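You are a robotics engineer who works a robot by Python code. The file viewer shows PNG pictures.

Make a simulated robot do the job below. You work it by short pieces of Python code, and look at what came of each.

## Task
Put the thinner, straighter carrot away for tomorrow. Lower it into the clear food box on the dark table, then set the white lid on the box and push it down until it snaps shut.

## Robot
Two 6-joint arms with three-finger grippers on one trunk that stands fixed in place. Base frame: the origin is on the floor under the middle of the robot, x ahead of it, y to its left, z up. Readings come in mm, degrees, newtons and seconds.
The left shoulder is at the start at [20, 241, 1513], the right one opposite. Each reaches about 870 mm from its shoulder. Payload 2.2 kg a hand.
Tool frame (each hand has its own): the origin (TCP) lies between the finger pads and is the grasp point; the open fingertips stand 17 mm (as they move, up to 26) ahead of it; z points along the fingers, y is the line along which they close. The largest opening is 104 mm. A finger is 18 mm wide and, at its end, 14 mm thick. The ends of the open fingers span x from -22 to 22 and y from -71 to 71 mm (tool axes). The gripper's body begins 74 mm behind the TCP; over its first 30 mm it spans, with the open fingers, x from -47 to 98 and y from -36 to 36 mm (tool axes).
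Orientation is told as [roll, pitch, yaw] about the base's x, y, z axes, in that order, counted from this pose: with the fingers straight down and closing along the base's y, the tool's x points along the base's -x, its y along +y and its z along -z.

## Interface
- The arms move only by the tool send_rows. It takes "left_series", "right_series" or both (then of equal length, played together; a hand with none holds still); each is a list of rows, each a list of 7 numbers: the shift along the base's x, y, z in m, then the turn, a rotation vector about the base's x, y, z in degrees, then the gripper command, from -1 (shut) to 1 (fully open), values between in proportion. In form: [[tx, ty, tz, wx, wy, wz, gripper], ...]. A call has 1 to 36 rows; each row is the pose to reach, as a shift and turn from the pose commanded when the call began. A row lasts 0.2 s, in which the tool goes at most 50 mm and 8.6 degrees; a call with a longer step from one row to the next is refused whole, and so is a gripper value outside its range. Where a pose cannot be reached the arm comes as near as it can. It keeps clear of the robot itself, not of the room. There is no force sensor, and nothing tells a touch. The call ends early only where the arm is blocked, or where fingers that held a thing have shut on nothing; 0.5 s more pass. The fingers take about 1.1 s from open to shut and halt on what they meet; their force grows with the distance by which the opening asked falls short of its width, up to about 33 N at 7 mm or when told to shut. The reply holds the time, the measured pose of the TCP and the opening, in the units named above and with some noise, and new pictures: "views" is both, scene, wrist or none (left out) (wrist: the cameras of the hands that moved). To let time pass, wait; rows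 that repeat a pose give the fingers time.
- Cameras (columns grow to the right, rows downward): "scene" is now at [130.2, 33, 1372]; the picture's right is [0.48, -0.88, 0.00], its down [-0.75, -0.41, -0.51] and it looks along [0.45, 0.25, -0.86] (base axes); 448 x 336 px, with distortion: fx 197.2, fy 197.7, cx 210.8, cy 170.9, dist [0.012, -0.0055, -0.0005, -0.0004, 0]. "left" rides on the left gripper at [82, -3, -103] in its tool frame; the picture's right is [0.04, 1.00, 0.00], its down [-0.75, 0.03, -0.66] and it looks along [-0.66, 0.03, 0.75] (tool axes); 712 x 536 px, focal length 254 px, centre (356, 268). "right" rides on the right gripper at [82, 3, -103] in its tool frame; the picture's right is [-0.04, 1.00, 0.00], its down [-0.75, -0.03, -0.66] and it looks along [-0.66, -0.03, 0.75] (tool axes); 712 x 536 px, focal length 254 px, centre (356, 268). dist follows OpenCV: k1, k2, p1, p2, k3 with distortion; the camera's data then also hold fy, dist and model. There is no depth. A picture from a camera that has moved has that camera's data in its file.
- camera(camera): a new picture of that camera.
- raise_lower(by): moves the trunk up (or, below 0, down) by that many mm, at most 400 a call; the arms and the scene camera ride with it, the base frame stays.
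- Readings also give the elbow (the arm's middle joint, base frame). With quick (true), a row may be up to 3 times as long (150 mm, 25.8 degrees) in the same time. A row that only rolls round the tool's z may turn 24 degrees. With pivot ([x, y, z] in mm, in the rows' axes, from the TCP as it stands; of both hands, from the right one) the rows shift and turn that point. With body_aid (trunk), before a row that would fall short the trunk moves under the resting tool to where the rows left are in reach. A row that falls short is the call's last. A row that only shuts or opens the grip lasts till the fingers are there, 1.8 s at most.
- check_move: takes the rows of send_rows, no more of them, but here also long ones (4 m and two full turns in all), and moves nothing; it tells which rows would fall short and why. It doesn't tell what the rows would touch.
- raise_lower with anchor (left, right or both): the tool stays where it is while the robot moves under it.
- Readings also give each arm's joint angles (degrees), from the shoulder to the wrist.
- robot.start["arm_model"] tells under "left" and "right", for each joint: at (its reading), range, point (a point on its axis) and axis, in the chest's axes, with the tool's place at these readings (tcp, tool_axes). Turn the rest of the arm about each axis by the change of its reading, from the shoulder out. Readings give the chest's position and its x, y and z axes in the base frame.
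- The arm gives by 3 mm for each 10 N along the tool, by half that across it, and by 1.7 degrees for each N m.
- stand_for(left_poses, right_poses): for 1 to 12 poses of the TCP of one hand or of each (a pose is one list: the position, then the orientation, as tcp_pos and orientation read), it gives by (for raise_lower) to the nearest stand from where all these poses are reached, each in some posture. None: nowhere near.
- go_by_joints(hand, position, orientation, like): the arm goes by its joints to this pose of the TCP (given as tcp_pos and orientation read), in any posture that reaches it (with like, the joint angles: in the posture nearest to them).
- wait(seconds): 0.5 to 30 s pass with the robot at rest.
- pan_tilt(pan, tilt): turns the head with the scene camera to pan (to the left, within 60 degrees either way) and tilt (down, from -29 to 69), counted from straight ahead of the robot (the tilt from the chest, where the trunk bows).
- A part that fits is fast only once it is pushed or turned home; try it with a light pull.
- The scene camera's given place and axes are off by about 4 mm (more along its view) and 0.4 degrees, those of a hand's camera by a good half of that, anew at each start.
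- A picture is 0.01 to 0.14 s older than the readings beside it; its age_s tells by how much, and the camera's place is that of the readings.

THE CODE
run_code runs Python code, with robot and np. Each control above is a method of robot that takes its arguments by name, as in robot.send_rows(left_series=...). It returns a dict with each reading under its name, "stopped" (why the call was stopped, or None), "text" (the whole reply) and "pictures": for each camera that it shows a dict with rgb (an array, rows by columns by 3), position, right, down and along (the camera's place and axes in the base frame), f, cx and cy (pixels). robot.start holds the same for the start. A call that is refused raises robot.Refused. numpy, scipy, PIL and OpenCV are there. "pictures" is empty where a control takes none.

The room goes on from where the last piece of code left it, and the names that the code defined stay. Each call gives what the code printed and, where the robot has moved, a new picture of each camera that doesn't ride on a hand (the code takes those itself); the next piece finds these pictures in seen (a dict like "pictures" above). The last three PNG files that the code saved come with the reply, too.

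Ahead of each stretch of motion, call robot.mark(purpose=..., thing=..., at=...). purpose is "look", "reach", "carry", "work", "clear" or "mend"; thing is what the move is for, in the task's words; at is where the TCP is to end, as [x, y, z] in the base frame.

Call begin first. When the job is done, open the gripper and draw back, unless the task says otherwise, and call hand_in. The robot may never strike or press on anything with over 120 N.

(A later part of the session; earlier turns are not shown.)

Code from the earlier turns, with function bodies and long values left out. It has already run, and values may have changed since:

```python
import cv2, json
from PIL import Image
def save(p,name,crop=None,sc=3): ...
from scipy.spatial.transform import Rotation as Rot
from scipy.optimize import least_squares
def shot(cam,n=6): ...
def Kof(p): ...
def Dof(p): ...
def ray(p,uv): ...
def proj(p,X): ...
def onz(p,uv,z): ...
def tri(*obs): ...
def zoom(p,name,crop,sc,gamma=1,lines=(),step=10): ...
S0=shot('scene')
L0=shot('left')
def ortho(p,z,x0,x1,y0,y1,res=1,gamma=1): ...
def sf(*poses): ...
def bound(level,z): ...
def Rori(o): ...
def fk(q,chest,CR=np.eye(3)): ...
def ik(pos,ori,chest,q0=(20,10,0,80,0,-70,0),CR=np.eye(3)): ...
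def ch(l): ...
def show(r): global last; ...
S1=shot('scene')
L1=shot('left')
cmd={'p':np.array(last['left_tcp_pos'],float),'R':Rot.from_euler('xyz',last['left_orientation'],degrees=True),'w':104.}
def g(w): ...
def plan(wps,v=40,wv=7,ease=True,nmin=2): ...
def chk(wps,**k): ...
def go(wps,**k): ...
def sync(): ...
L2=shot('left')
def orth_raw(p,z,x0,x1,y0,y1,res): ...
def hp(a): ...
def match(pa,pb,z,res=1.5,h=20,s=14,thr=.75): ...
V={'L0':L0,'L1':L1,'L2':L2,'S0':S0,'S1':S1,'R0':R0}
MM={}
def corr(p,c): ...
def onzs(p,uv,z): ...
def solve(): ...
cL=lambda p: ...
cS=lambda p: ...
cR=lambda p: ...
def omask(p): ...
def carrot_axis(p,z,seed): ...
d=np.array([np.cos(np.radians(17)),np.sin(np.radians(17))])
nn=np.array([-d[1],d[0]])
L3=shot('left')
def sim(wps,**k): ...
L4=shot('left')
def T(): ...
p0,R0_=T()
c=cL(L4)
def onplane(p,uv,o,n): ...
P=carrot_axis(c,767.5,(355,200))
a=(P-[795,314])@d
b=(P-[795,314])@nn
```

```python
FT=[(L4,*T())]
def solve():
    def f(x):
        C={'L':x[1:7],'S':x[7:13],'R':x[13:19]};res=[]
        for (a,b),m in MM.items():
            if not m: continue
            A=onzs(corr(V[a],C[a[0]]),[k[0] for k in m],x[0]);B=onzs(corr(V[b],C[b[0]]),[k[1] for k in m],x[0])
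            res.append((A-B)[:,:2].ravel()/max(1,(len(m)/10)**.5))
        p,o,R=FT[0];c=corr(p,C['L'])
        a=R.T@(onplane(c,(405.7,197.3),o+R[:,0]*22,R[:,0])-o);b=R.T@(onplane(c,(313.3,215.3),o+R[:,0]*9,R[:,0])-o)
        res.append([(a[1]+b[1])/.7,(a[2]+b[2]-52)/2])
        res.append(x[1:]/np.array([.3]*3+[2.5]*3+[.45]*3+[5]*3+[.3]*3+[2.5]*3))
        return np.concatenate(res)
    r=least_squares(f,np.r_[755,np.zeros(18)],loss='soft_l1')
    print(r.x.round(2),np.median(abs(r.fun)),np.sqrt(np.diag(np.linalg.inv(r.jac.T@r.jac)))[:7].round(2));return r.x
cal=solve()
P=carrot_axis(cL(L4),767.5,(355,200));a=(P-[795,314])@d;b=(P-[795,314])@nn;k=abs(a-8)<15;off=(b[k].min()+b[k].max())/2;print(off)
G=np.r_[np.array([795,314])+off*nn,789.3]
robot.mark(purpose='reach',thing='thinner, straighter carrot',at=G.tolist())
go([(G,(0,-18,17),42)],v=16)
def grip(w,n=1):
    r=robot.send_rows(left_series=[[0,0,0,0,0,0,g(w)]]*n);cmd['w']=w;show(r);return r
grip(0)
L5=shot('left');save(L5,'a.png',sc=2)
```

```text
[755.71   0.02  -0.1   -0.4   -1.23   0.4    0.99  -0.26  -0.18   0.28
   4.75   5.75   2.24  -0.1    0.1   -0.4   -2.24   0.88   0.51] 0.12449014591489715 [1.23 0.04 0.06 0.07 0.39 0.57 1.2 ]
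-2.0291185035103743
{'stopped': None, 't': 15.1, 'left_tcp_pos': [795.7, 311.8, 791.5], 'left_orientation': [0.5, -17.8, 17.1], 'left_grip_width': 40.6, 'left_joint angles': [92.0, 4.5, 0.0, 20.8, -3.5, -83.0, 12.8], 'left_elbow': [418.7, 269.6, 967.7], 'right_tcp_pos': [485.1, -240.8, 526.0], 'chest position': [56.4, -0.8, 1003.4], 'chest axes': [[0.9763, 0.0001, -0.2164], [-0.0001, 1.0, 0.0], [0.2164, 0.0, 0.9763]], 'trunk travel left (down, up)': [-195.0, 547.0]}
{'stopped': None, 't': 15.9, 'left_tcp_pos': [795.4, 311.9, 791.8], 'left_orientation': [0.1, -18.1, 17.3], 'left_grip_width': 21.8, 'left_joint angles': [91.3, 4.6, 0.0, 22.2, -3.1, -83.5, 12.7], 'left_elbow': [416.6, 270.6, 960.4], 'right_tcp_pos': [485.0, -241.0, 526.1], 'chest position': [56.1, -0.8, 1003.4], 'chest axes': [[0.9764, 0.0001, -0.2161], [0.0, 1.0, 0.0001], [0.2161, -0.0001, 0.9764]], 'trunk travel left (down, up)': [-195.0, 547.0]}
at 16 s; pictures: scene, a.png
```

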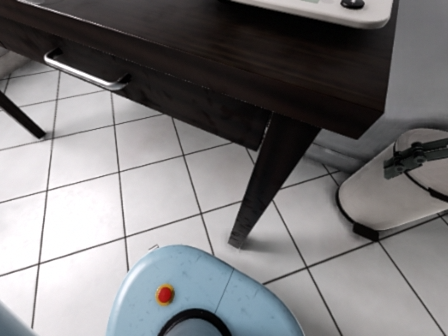

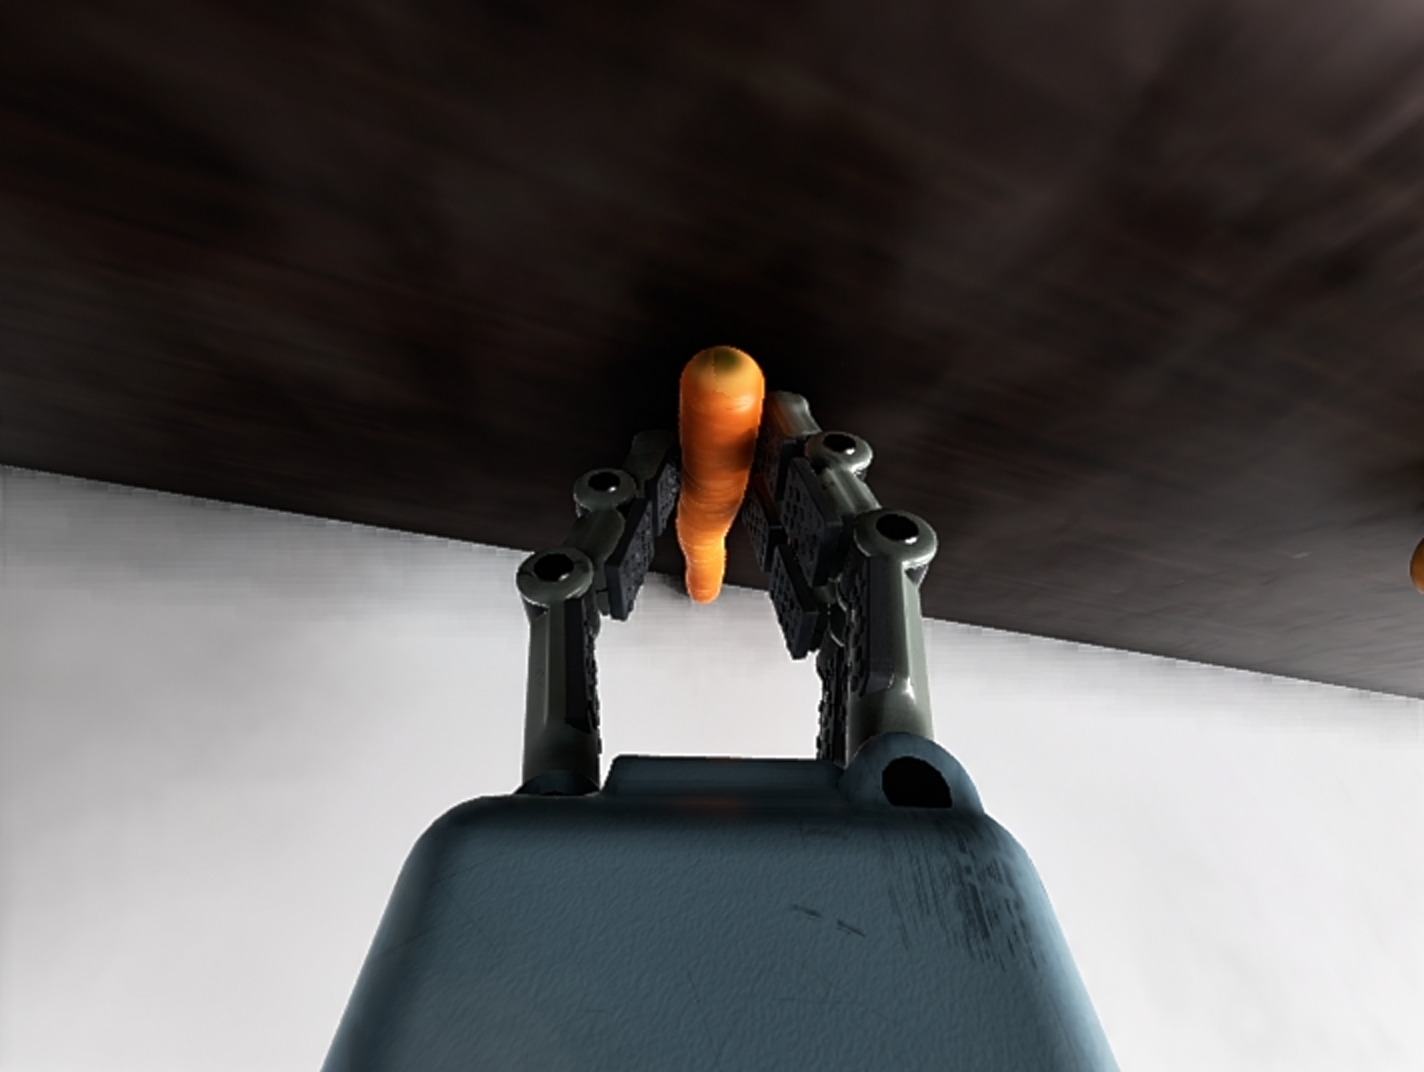

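```python
robot.mark(purpose='carry',thing='thinner, straighter carrot',at=[340,330,800])
go([((790,310.5,815),(0,-18,17),0),((738,303,938),(0,-24,15),0)],v=28)
L6=shot('left');save(L6,'a.png',sc=2)
```

```text
{'stopped': None, 't': 18.1, 'left_tcp_pos': [738.1, 303.9, 936.8], 'left_orientation': [0.1, -23.9, 15.3], 'left_grip_width': 21.8, 'left_joint angles': [85.4, 4.4, 0.0, 62.6, -3.7, -112.0, 9.3], 'left_elbow': [411.2, 267.1, 925.6], 'right_tcp_pos': [485.2, -240.9, 525.9], 'chest position': [56.7, -0.8, 1003.3], 'chest axes': [[0.9762, 0.0, -0.2168], [0.0, 1.0, 0.0], [0.2168, 0.0, 0.9762]], 'trunk travel left (down, up)': [-195.0, 547.0]}
at 18 s; pictures: scene, a.png
```

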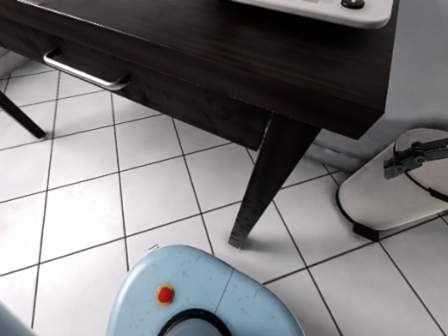

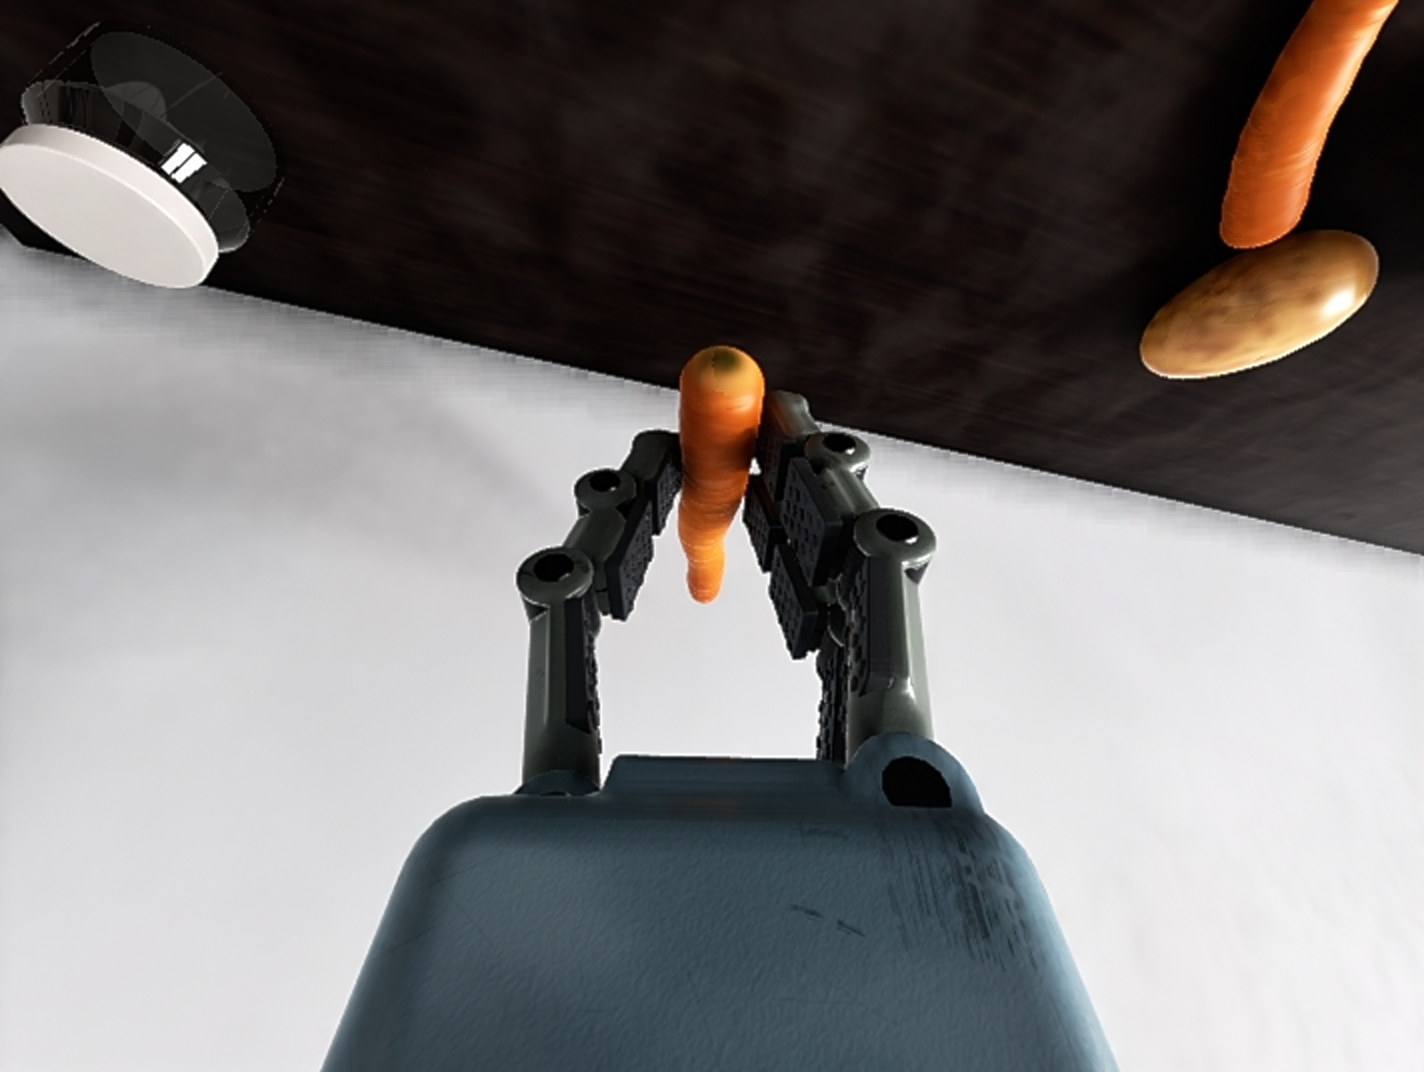

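```python
from scipy.spatial import ConvexHull
def rrect(cx,cy,yaw,L,W,r,z,n=10):
    pts=[]
    for k,(sx,sy) in enumerate(((1,1),(-1,1),(-1,-1),(1,-1))):
        a=np.radians(np.linspace(90*k,90*k+90,n));pts.append(np.c_[sx*(L/2-r)+r*np.cos(a),sy*(W/2-r)+r*np.sin(a)])
    P=np.vstack(pts+[pts[0][:1]]);c,s_=np.cos(np.radians(yaw)),np.sin(np.radians(yaw))
    return np.c_[P@np.array([[c,s_],[-s_,c]])+[cx,cy],np.full(len(P),float(z))]
def contour(p,seed,thr,sc=4):
    gr=cv2.cvtColor(p['rgb'],cv2.COLOR_RGB2GRAY);big=cv2.resize(gr,None,fx=sc,fy=sc,interpolation=cv2.INTER_LINEAR)
    n,lab=cv2.connectedComponents((big>thr).astype(np.uint8));m=(lab==lab[int(seed[1]*sc),int(seed[0]*sc)]).astype(np.uint8)
    c=max(cv2.findContours(m,cv2.RETR_EXTERNAL,cv2.CHAIN_APPROX_NONE)[0],key=len)[:,0]
    return (c+.5)/sc-.5
def hulld(uv,pts):
    h=ConvexHull(uv);return (pts@h.equations[:,:2].T+h.equations[:,2]).max(1)
lid_obs=[(cL(L0),contour(L0,(350,138),140)[::6]),(cL(L1),contour(L1,(350,185),140)[::8]),(cS(S0),contour(S0,(128,146),140)[::6])]
def f(x):
    M=np.vstack([rrect(*x[:6],759),rrect(*x[:6],x[6])])
    return np.concatenate([hulld(proj(p,M),c) for p,c in lid_obs[:2]])
r=least_squares(f,[380,525,90,170,100,25,775],loss='soft_l1');print(r.x,np.std(r.fun))
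ims=[]
for z in (810,820):
    ims.append(np.hstack([ortho(p,z,260,470,270,400,.4,.7) for p in (cL(L0),cL(L1),cS(S0),cS(S1))]))
Image.fromarray(np.vstack(ims)).save('a.png')
zoom(S1,'b.png',(60,75,185,170),10,1.5)
q=dict(L1);q['rgb']=np.clip((L1['rgb'].astype(float)-190)*4,0,255).astype(np.uint8);zoom(q,'c.png',(255,125,440,245),7)
```

```text
[380.75 520.78  89.26 170.3   97.51  29.18 776.37] 0.44440434705357523
at 18 s; pictures: a.png, b.png, c.png
```

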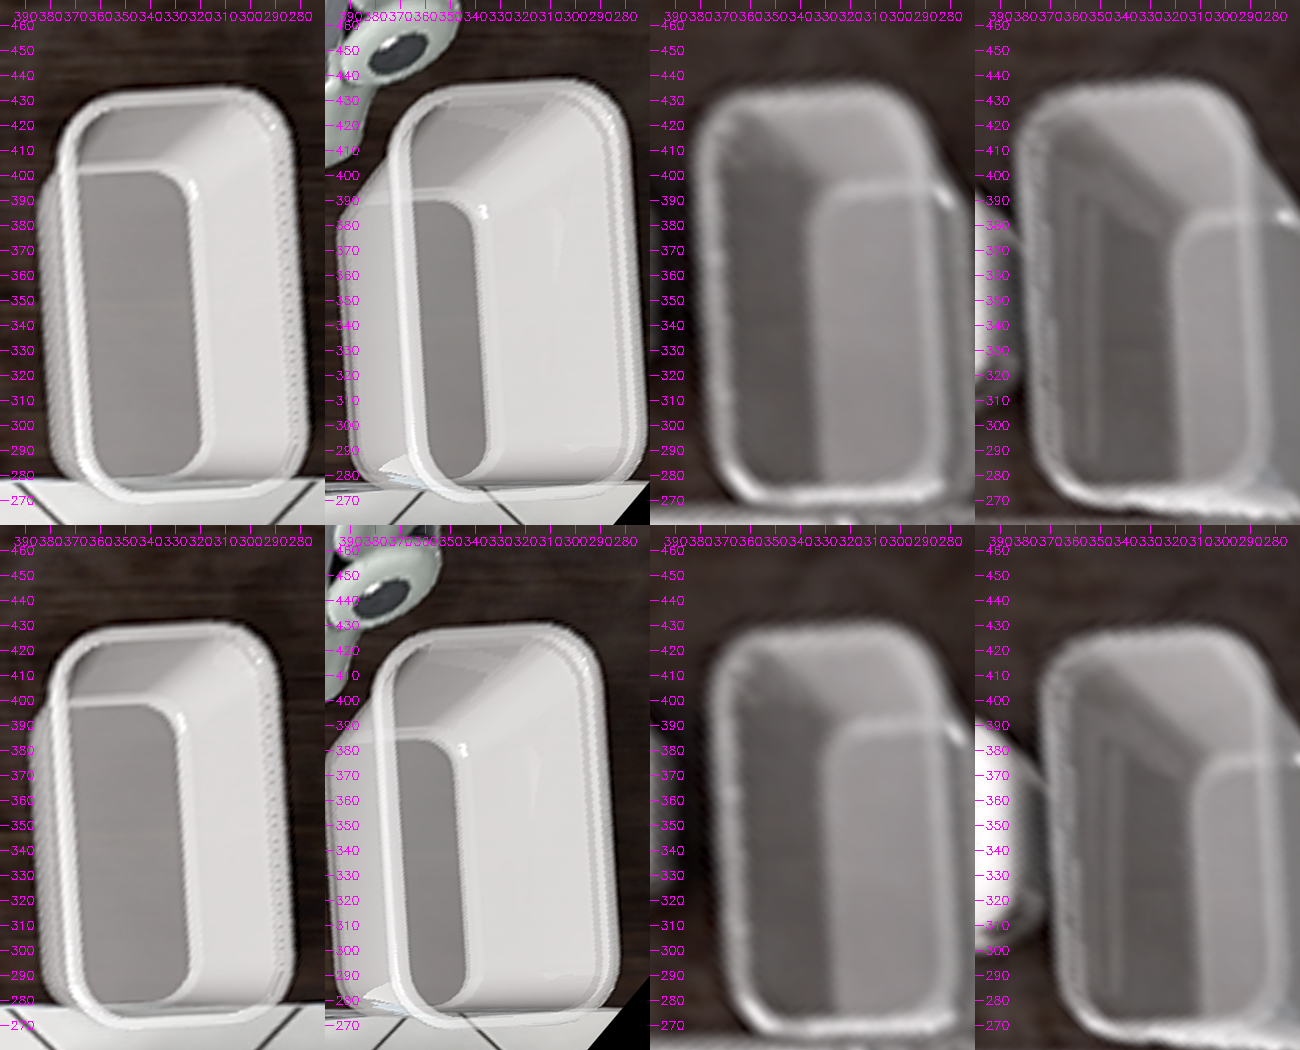

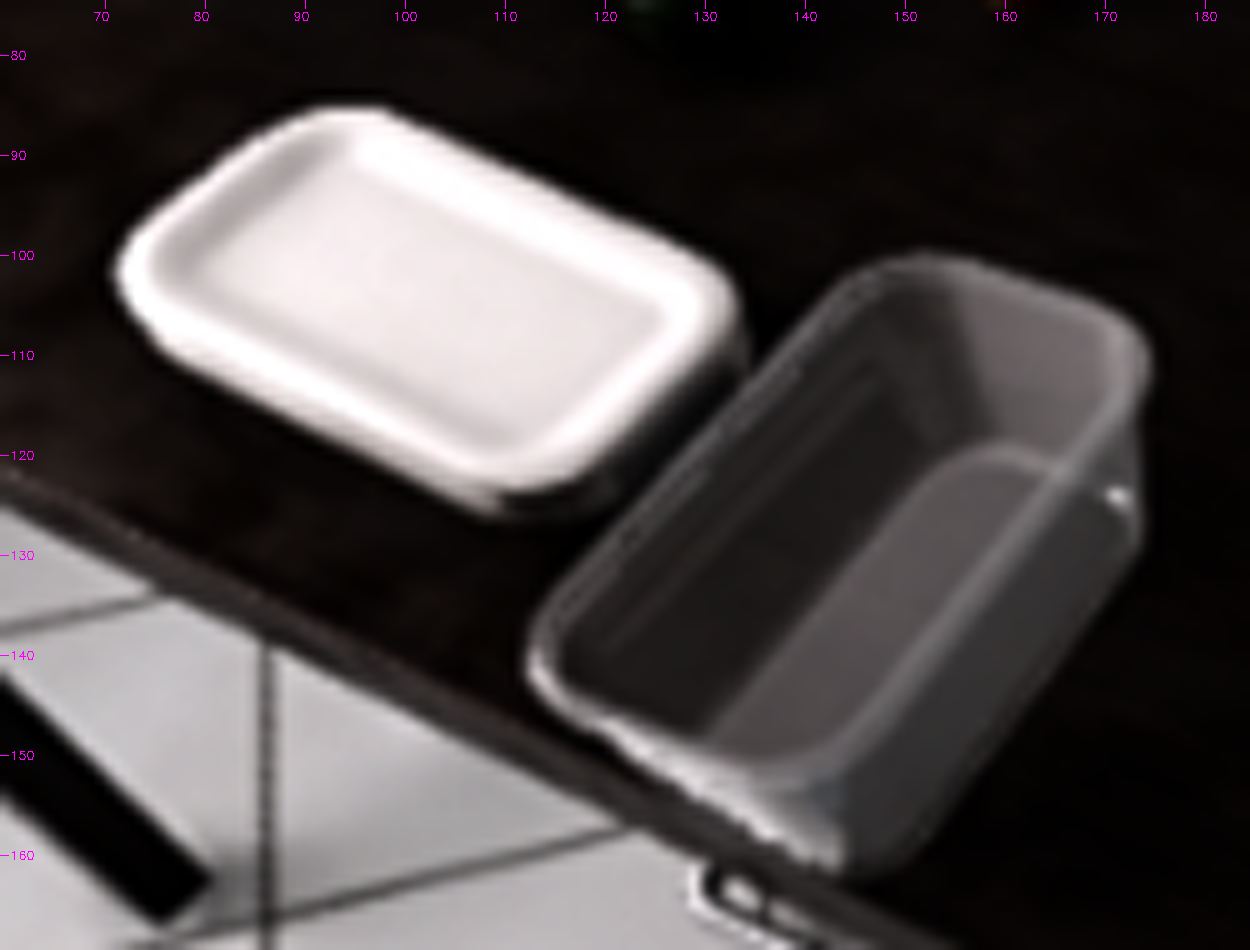

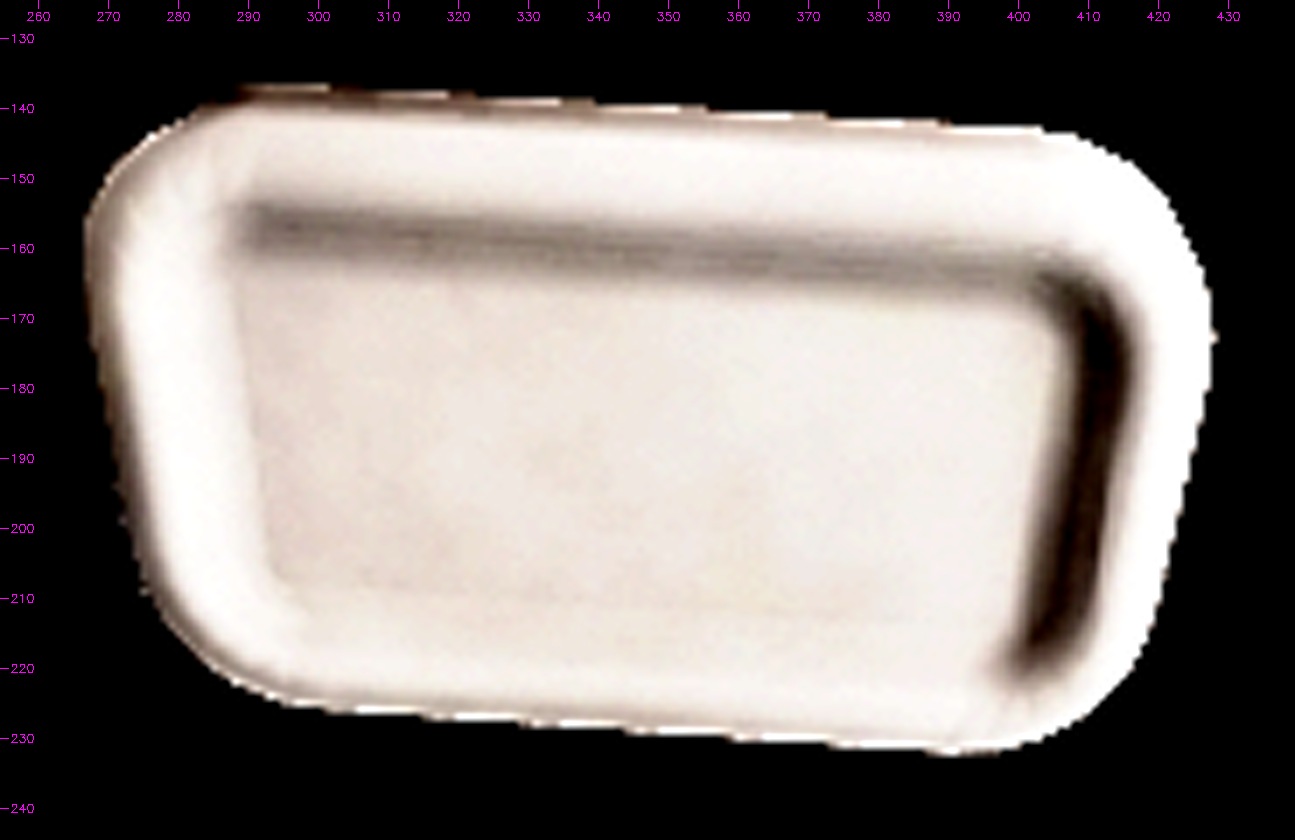

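```python
robot.mark(purpose='carry',thing='thinner, straighter carrot',at=[314,327,795])
r=robot.raise_lower(by=315,anchor='left');show(r);sync()
S5=shot('scene')
Image.fromarray(np.hstack([ortho(p,761,250,470,260,400,.4,.9) for p in (cL(L0),cL(L1),cS(S0),cS(S5))])).save('a.png')
sim([((318,327,885),(0,-18,3),0)]);chk([((318,327,885),(0,-18,3),0),((314,327,795),(0,-18,3),0)])
```

```text
{'stopped': None, 't': 23.3, 'left_tcp_pos': [737.6, 303.8, 936.3], 'left_orientation': [0.1, -23.9, 15.3], 'left_grip_width': 21.8, 'left_joint angles': [63.0, 3.5, 0.0, 24.1, -4.0, -62.9, 13.7], 'left_elbow': [344.1, 262.5, 1183.7], 'right_tcp_pos': [483.4, -241.9, 840.4], 'chest position': [5.7, 0.6, 1318.2], 'chest axes': [[0.9998, 0.0, -0.018], [0.0, 1.0, 0.0], [0.018, 0.0, 0.9998]], 'trunk travel left (down, up)': [-510.0, 232.0]}
[725. 304. 935.] [  0. -24.  15.] [ 56.9   3.8   0.   35.6  -3.1 -68.3  12.8] 0.0 [ 326.  264. 1151.]
[699. 306. 932.] [  0. -23.  14.] [ 49.    4.4   0.   50.1  -1.8 -75.3  11.6] 0.0 [ 300.  268. 1112.]
[661. 308. 927.] [  0. -23.  13.] [ 40.6   5.4   0.   64.5  -0.1 -81.8  10.4] 0.0 [ 266.  274. 1074.]
[623. 310. 922.] [  0. -22.  12.] [ 33.5   6.5   0.   75.8   1.8 -86.5   9.7] 0.0 [ 234.  281. 1047.]
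[585. 312. 918.] [  0. -22.  11.] [ 27.1   8.    0.   85.4   3.8 -90.2   9.4] 0.0 [ 202.  289. 1026.]
[547. 314. 913.] [  0. -21.  10.] [ 20.9   9.7   0.   93.9   6.  -92.9   9.5] 0.0 [ 169.  299. 1011.]
[509. 316. 908.] [  0. -21.   9.] [ 14.9  11.7   0.  101.5   8.5 -94.8  10.1] 0.0 [135. 311. 999.]
[471. 319. 904.] [  0. -20.   7.] [  8.8  14.2   0.  108.4  11.2 -95.9  11.2] 0.0 [100. 326. 993.]
[433. 321. 899.] [  0. -20.   6.] [  2.5  17.2   0.  114.6  14.2 -95.9  12.9] 0.0 [ 64. 343. 991.]
[395. 323. 894.] [  0. -19.   5.] [ -4.   20.8   0.  120.3  17.2 -94.9  15.2] 0.0 [ 27. 364. 996.]
[357. 325. 890.] [  0. -19.   4.] [-11.1  25.1   0.  125.4  20.1 -92.5  18.1] 0.0 [ -10.  387. 1008.]
[331. 326. 887.] [  0. -18.   3.] [-16.3  28.5   0.  128.7  21.9 -90.   20.6] 0.0 [ -35.  406. 1021.]
[318. 327. 885.] [ -0. -18.   3.] [-18.9  30.3   0.  130.1  22.6 -88.5  21.9] 0.0 [ -47.  415. 1029.]
15 every row is in reach
at 23 s; pictures: scene, a.png
```

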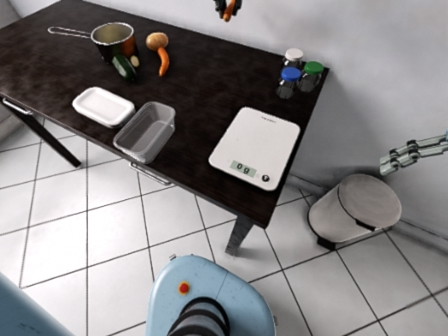

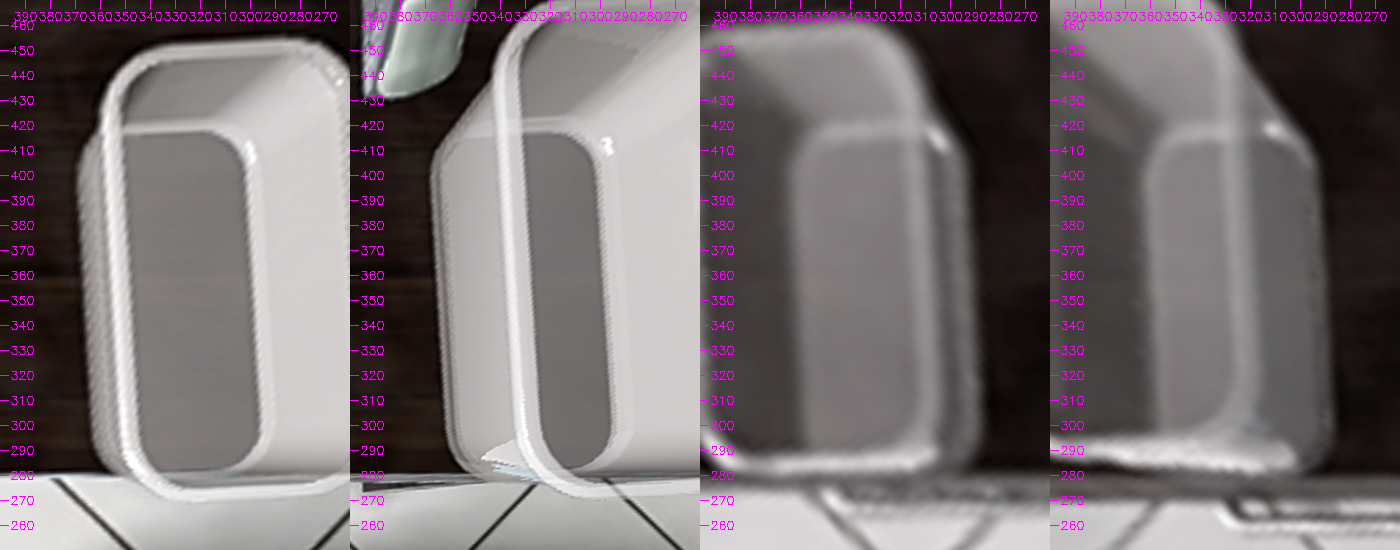

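```python
robot.mark(purpose='carry',thing='thinner, straighter carrot',at=[313,327,795])
go([((380,323,900),(0,-18.5,4.5),0),((313,327,866),(0,-18,3),0)],v=38)
L7=shot('left');S7=shot('scene');T7=T();save(L7,'a.png',sc=2);save(S7,'b.png',(40,20,240,200),sc=5)
```

```text
{'stopped': None, 't': 26.5, 'left_tcp_pos': [314.0, 329.1, 867.0], 'left_orientation': [-0.3, -18.0, 3.1], 'left_grip_width': 21.2, 'left_joint angles': [-20.3, 29.4, 0.0, 128.1, 21.8, -85.5, 20.7], 'left_elbow': [-52.8, 409.5, 1027.6], 'right_tcp_pos': [484.8, -239.8, 840.7], 'chest position': [5.4, 0.7, 1318.1], 'chest axes': [[0.9998, 0.0, -0.0178], [0.0, 1.0, -0.0001], [0.0178, 0.0001, 0.9998]], 'trunk travel left (down, up)': [-510.0, 232.0]}
at 26 s; pictures: scene, a.png, b.png
```

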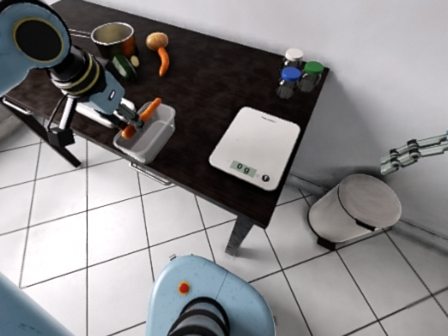

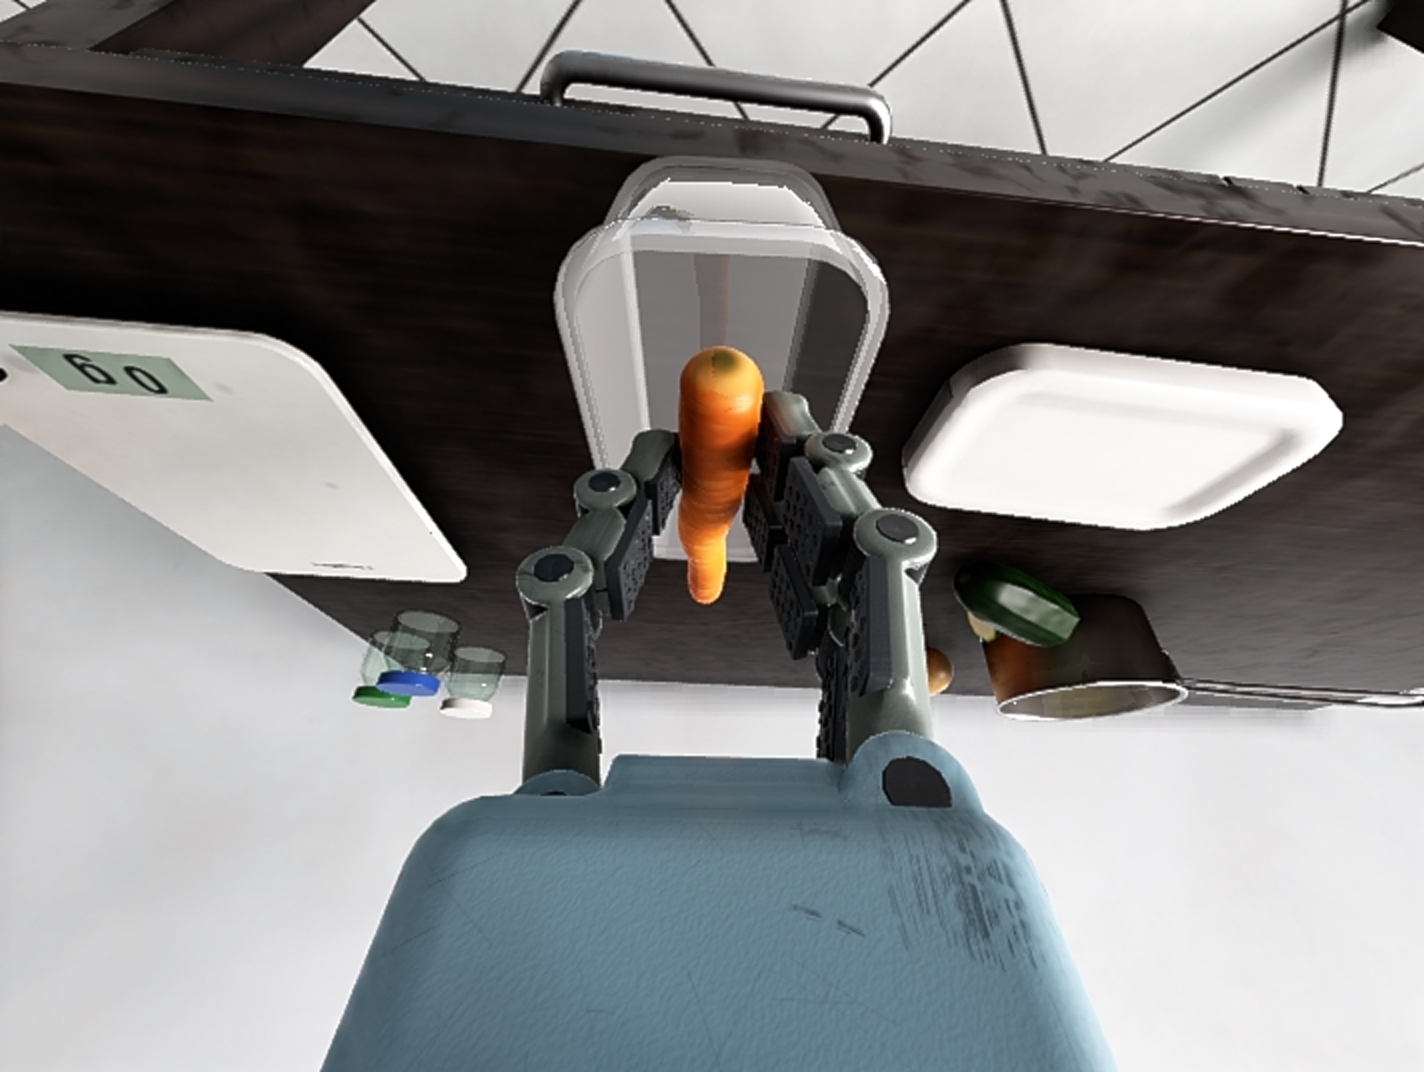

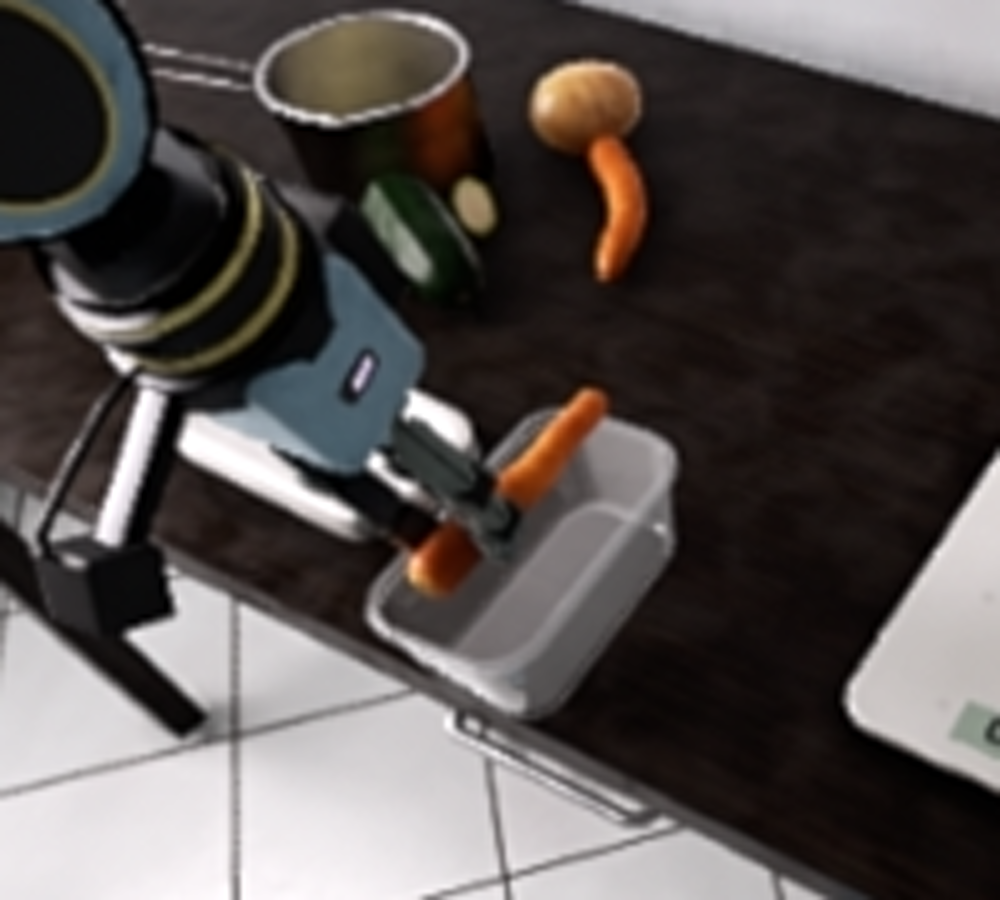

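```python
V['L7']=L7
for a,b in (('L1','L7'),('L0','L7')):
    m=match(V[a],V[b],758.,thr=.7);MM[a,b]=m
    if m: print(a,b,len(m),np.median([x[3] for x in m],0).round(1),np.std([x[3] for x in m],0).round(1))
cal=solve()
box=[351,329,3,163,91,26,816]
def boxlines(b): return [(rrect(*b),(255,0,0)),(rrect(b[0],b[1],b[2],b[3]-9,b[4]-9,b[5]-4.5,b[6]),(255,0,0)),(rrect(b[0],b[1],b[2],137,64,14,760),(0,255,0))]
zoom(cL(L7),'a.png',(260,60,460,310),5,.9,boxlines(box))
zoom(cL(L1),'b.png',(5,35,235,255),5,.9,boxlines(box))
Image.fromarray(np.hstack([ortho(p,816,260,450,275,385,.25,1.2) for p in (cL(L7),cL(L1),cL(L0))])).save('c.png')
print(tri((cS(S7),(125,135.7)),(cL(L7),(361,179.5))),tri((cS(S7),(159.5,98.7)),(cL(L7),(352,299))))
```

```text
L0 L7 6 [-3.9 -2.8  0. ] [2.5 0.9 0. ]
[754.24  -0.02  -0.03  -0.46  -1.39  -0.04   2.55  -0.24  -0.22   0.21
   5.85   5.55   4.11  -0.16   0.05  -0.5   -1.9    1.55   1.03] 0.12744772040932778 [0.77 0.04 0.04 0.06 0.37 0.5  0.79]
(array([290.5, 327.3, 838. ]), [array([-0. ,  0.1]), array([0.1, 0.4])]) (array([423. , 332.5, 840.2]), [array([-0.4, -0.9]), array([-1.1, -2. ])])
at 26 s; pictures: a.png, b.png, c.png
```

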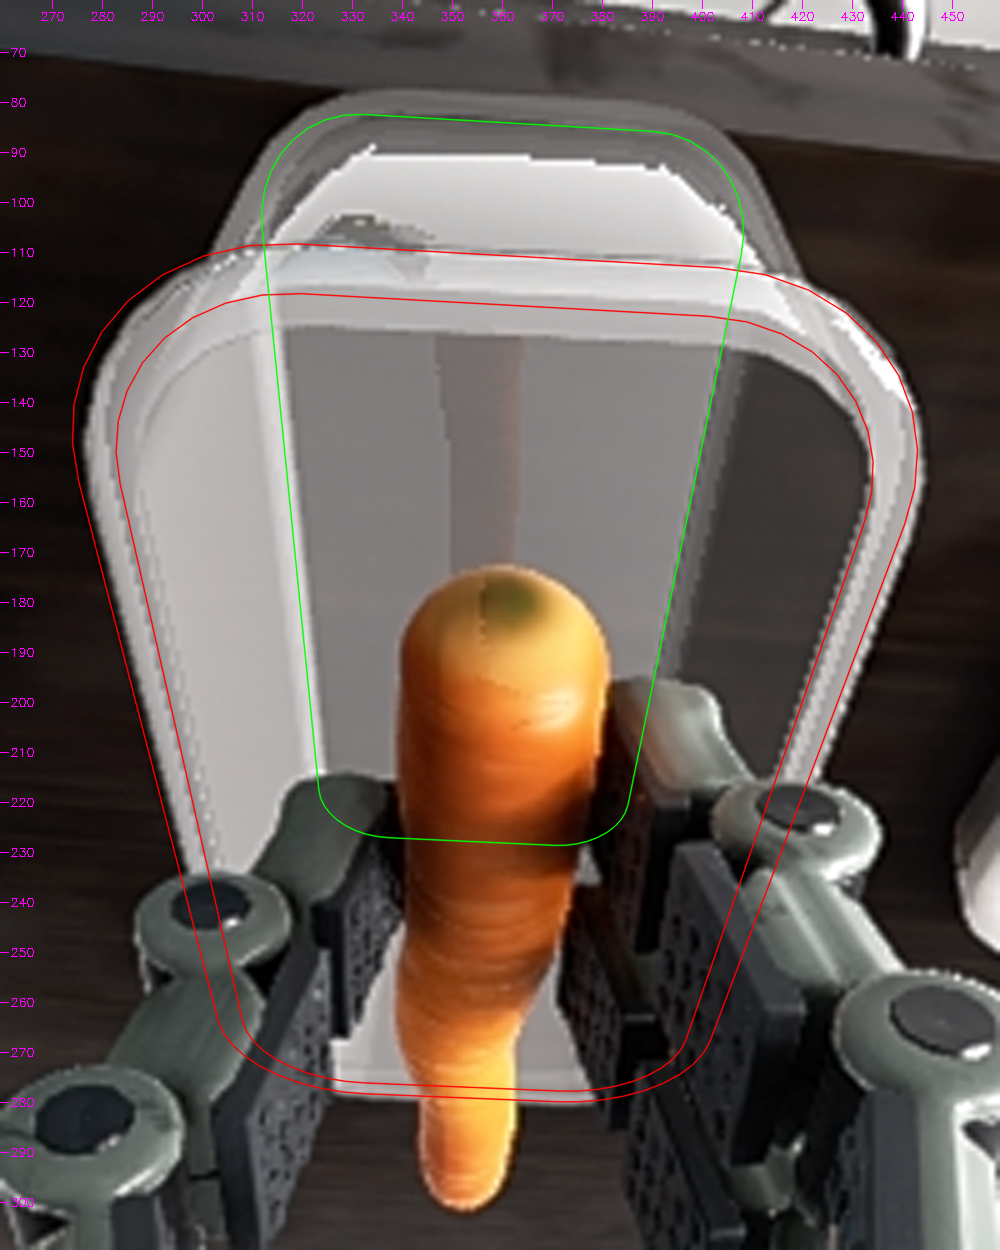

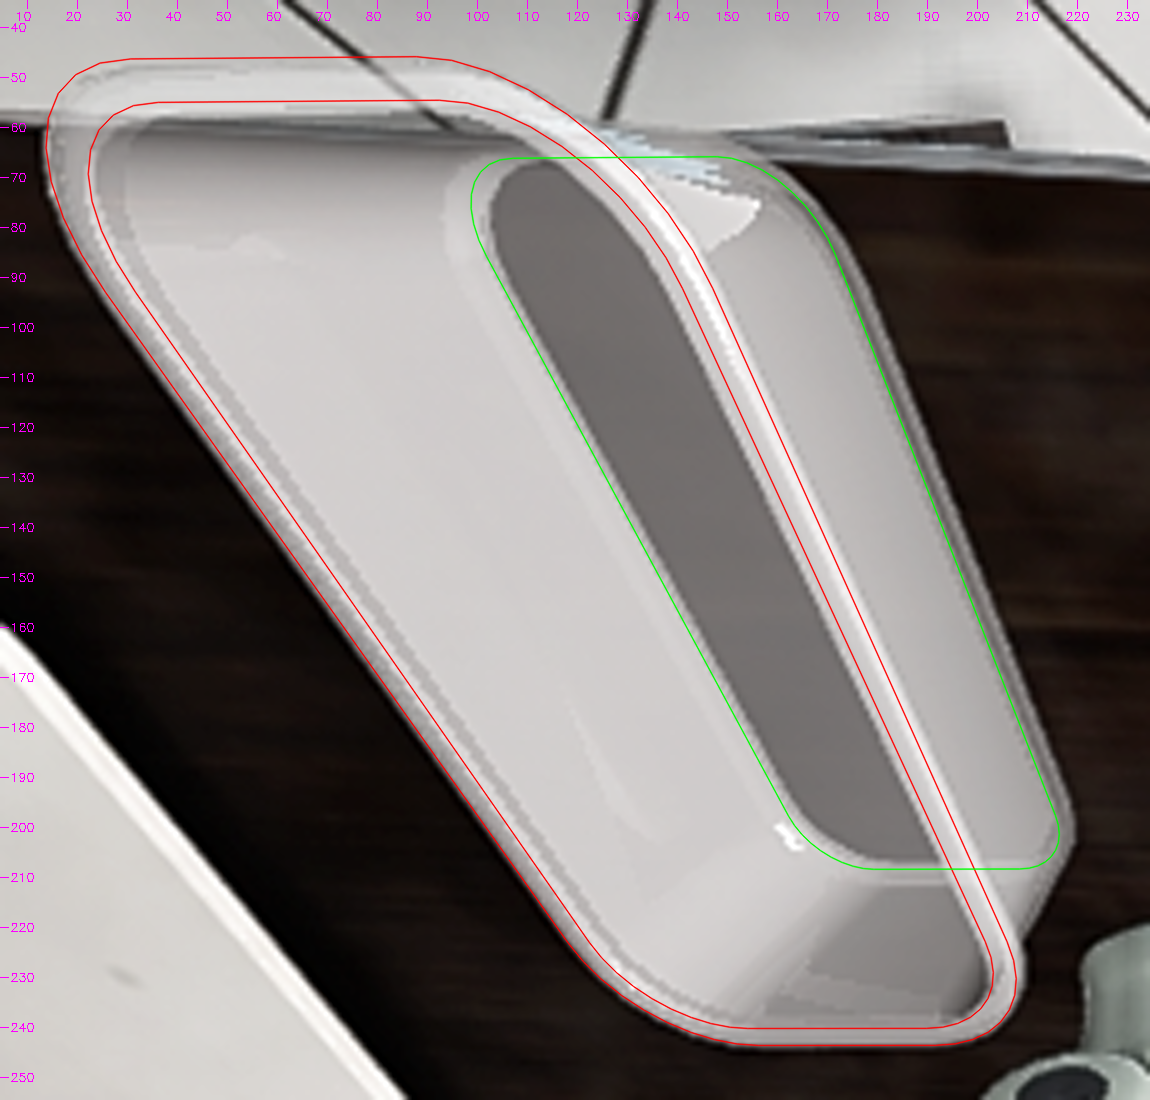

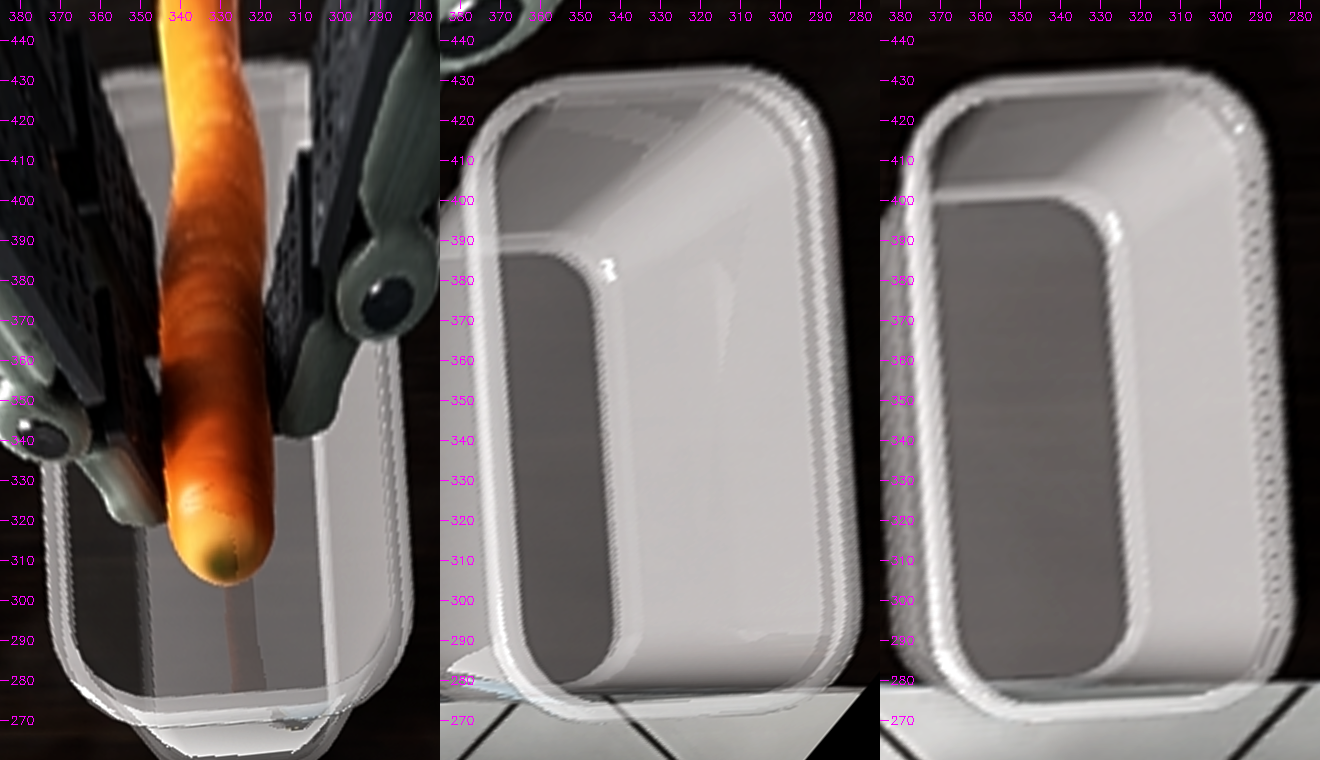

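```python
e1,res1=tri((cL(L2),(350.3,102.5)),(cL(L4),(356,155.5)),(cL(L0),(265.5,290.5)),(cL(L5),(361,179.5)));print(e1,res1)
e2,res2=tri((cL(L2),(349,202)),(cL(L4),(350.5,277)),(cL(L0),(287.5,320)),(cL(L5),(352,301.3)));print(e2,res2)
def M_(p): return np.array([p['right'],p['down'],p['along']]).T
def carry(X,pa,pb): return (X-pa['position'])@M_(pa)@M_(pb).T+pb['position']
E=carry(np.array([e1,e2]),L5,L7);print(E)
# TCP from the averaged camera pose
camM=R0_.T@M_(L4);camP=R0_.T@(L4['position']-p0);print(camP)
def tcp_of(p):
    R=M_(p)@camM.T;return p['position']-R@camP,Rot.from_matrix(R@np.diag([-1,1,-1])).as_euler('xyz',degrees=True)
print(tcp_of(L7),tcp_of(L5),tcp_of(L2),tcp_of(L1))
zoom(cS(S7),'a.png',(100,85,185,170),10,.8,[(E,(0,255,255))]+boxlines(box))
```

```text
[768.2 303.9 767.1] [array([0.1, 0. ]), array([1.2, 1.4]), array([-0.1,  0. ]), array([-1.2, -1.6])]
[898.5 344.6 767.2] [array([0.2, 0.2]), array([ 1.1, -0.2]), array([-0.5,  0.8]), array([ 0.1, -2.4])]
[[285.16 326.21 843.09]
 [421.47 333.59 842.68]]
[  83.19   -2.36 -102.96]
(array([314.97, 328.27, 867.98]), array([ -0.36, -17.9 ,   3.04])) (array([796.53, 313.04, 792.11]), array([  0.  , -18.11,  17.17])) (array([737.91, 303.46, 940.32]), array([ -0.03, -23.78,  16.88])) (array([342.17, 529.98, 941.33]), array([-0.12,  0.07,  0.03]))
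at 26 s; pictures: a.png
```

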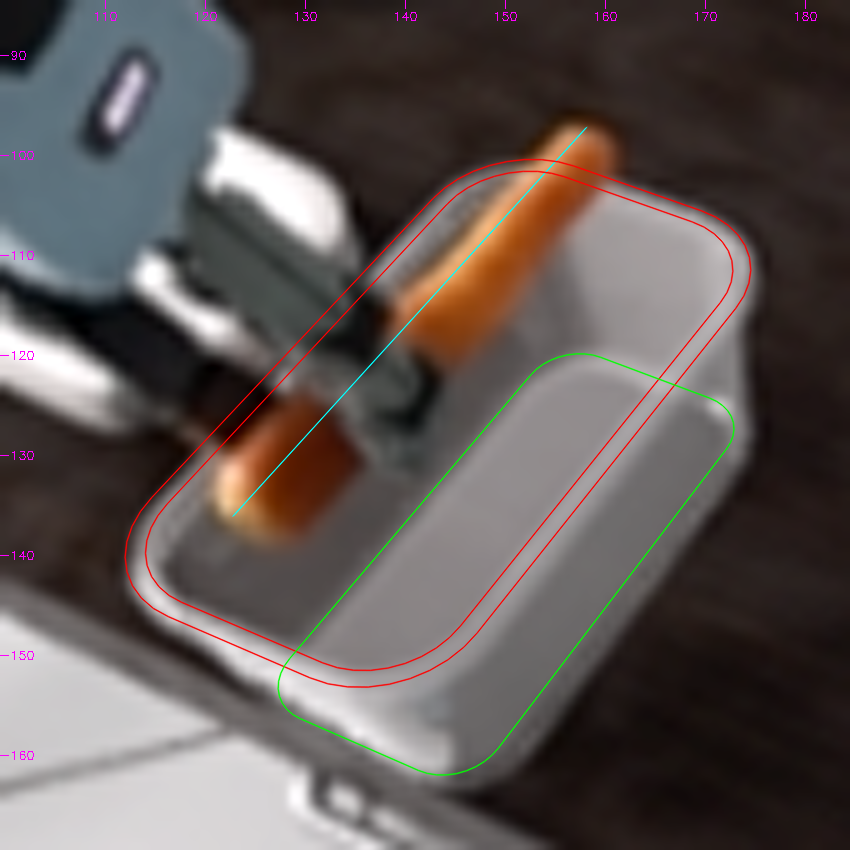

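```python
robot.mark(purpose='carry',thing='thinner, straighter carrot',at=[312,328,795])
cmd['p']=np.array([314.3,328.3,867.3])
go([((312.3,328,840),(0,-18,2.7),0),((312.3,328,794.8),(0,-18,2.7),0)],v=16)
L8=shot('left');S8=shot('scene');print(tcp_of(L8))
zoom(cL(L8),'a.png',(200,100,520,380),4,.9,boxlines(box),step=20);zoom(cS(S8),'b.png',(100,85,185,170),10,.8,boxlines(box))
```

```text
{'stopped': None, 't': 28.4, 'left_tcp_pos': [311.3, 326.5, 799.3], 'left_orientation': [0.1, -18.0, 2.4], 'left_grip_width': 21.2, 'left_joint angles': [-21.4, 21.9, 0.0, 117.5, 16.3, -75.8, 12.8], 'left_elbow': [-68.6, 370.7, 1010.5], 'right_tcp_pos': [484.5, -240.0, 840.6], 'chest position': [4.7, -0.0, 1316.6], 'chest axes': [[0.9998, 0.0, -0.0174], [0.0, 1.0, 0.0003], [0.0174, -0.0003, 0.9998]], 'trunk travel left (down, up)': [-510.0, 232.0]}
(array([313.84, 328.03, 800.35]), array([  0.05, -18.08,   2.37]))
at 28 s; pictures: scene, a.png, b.png
```

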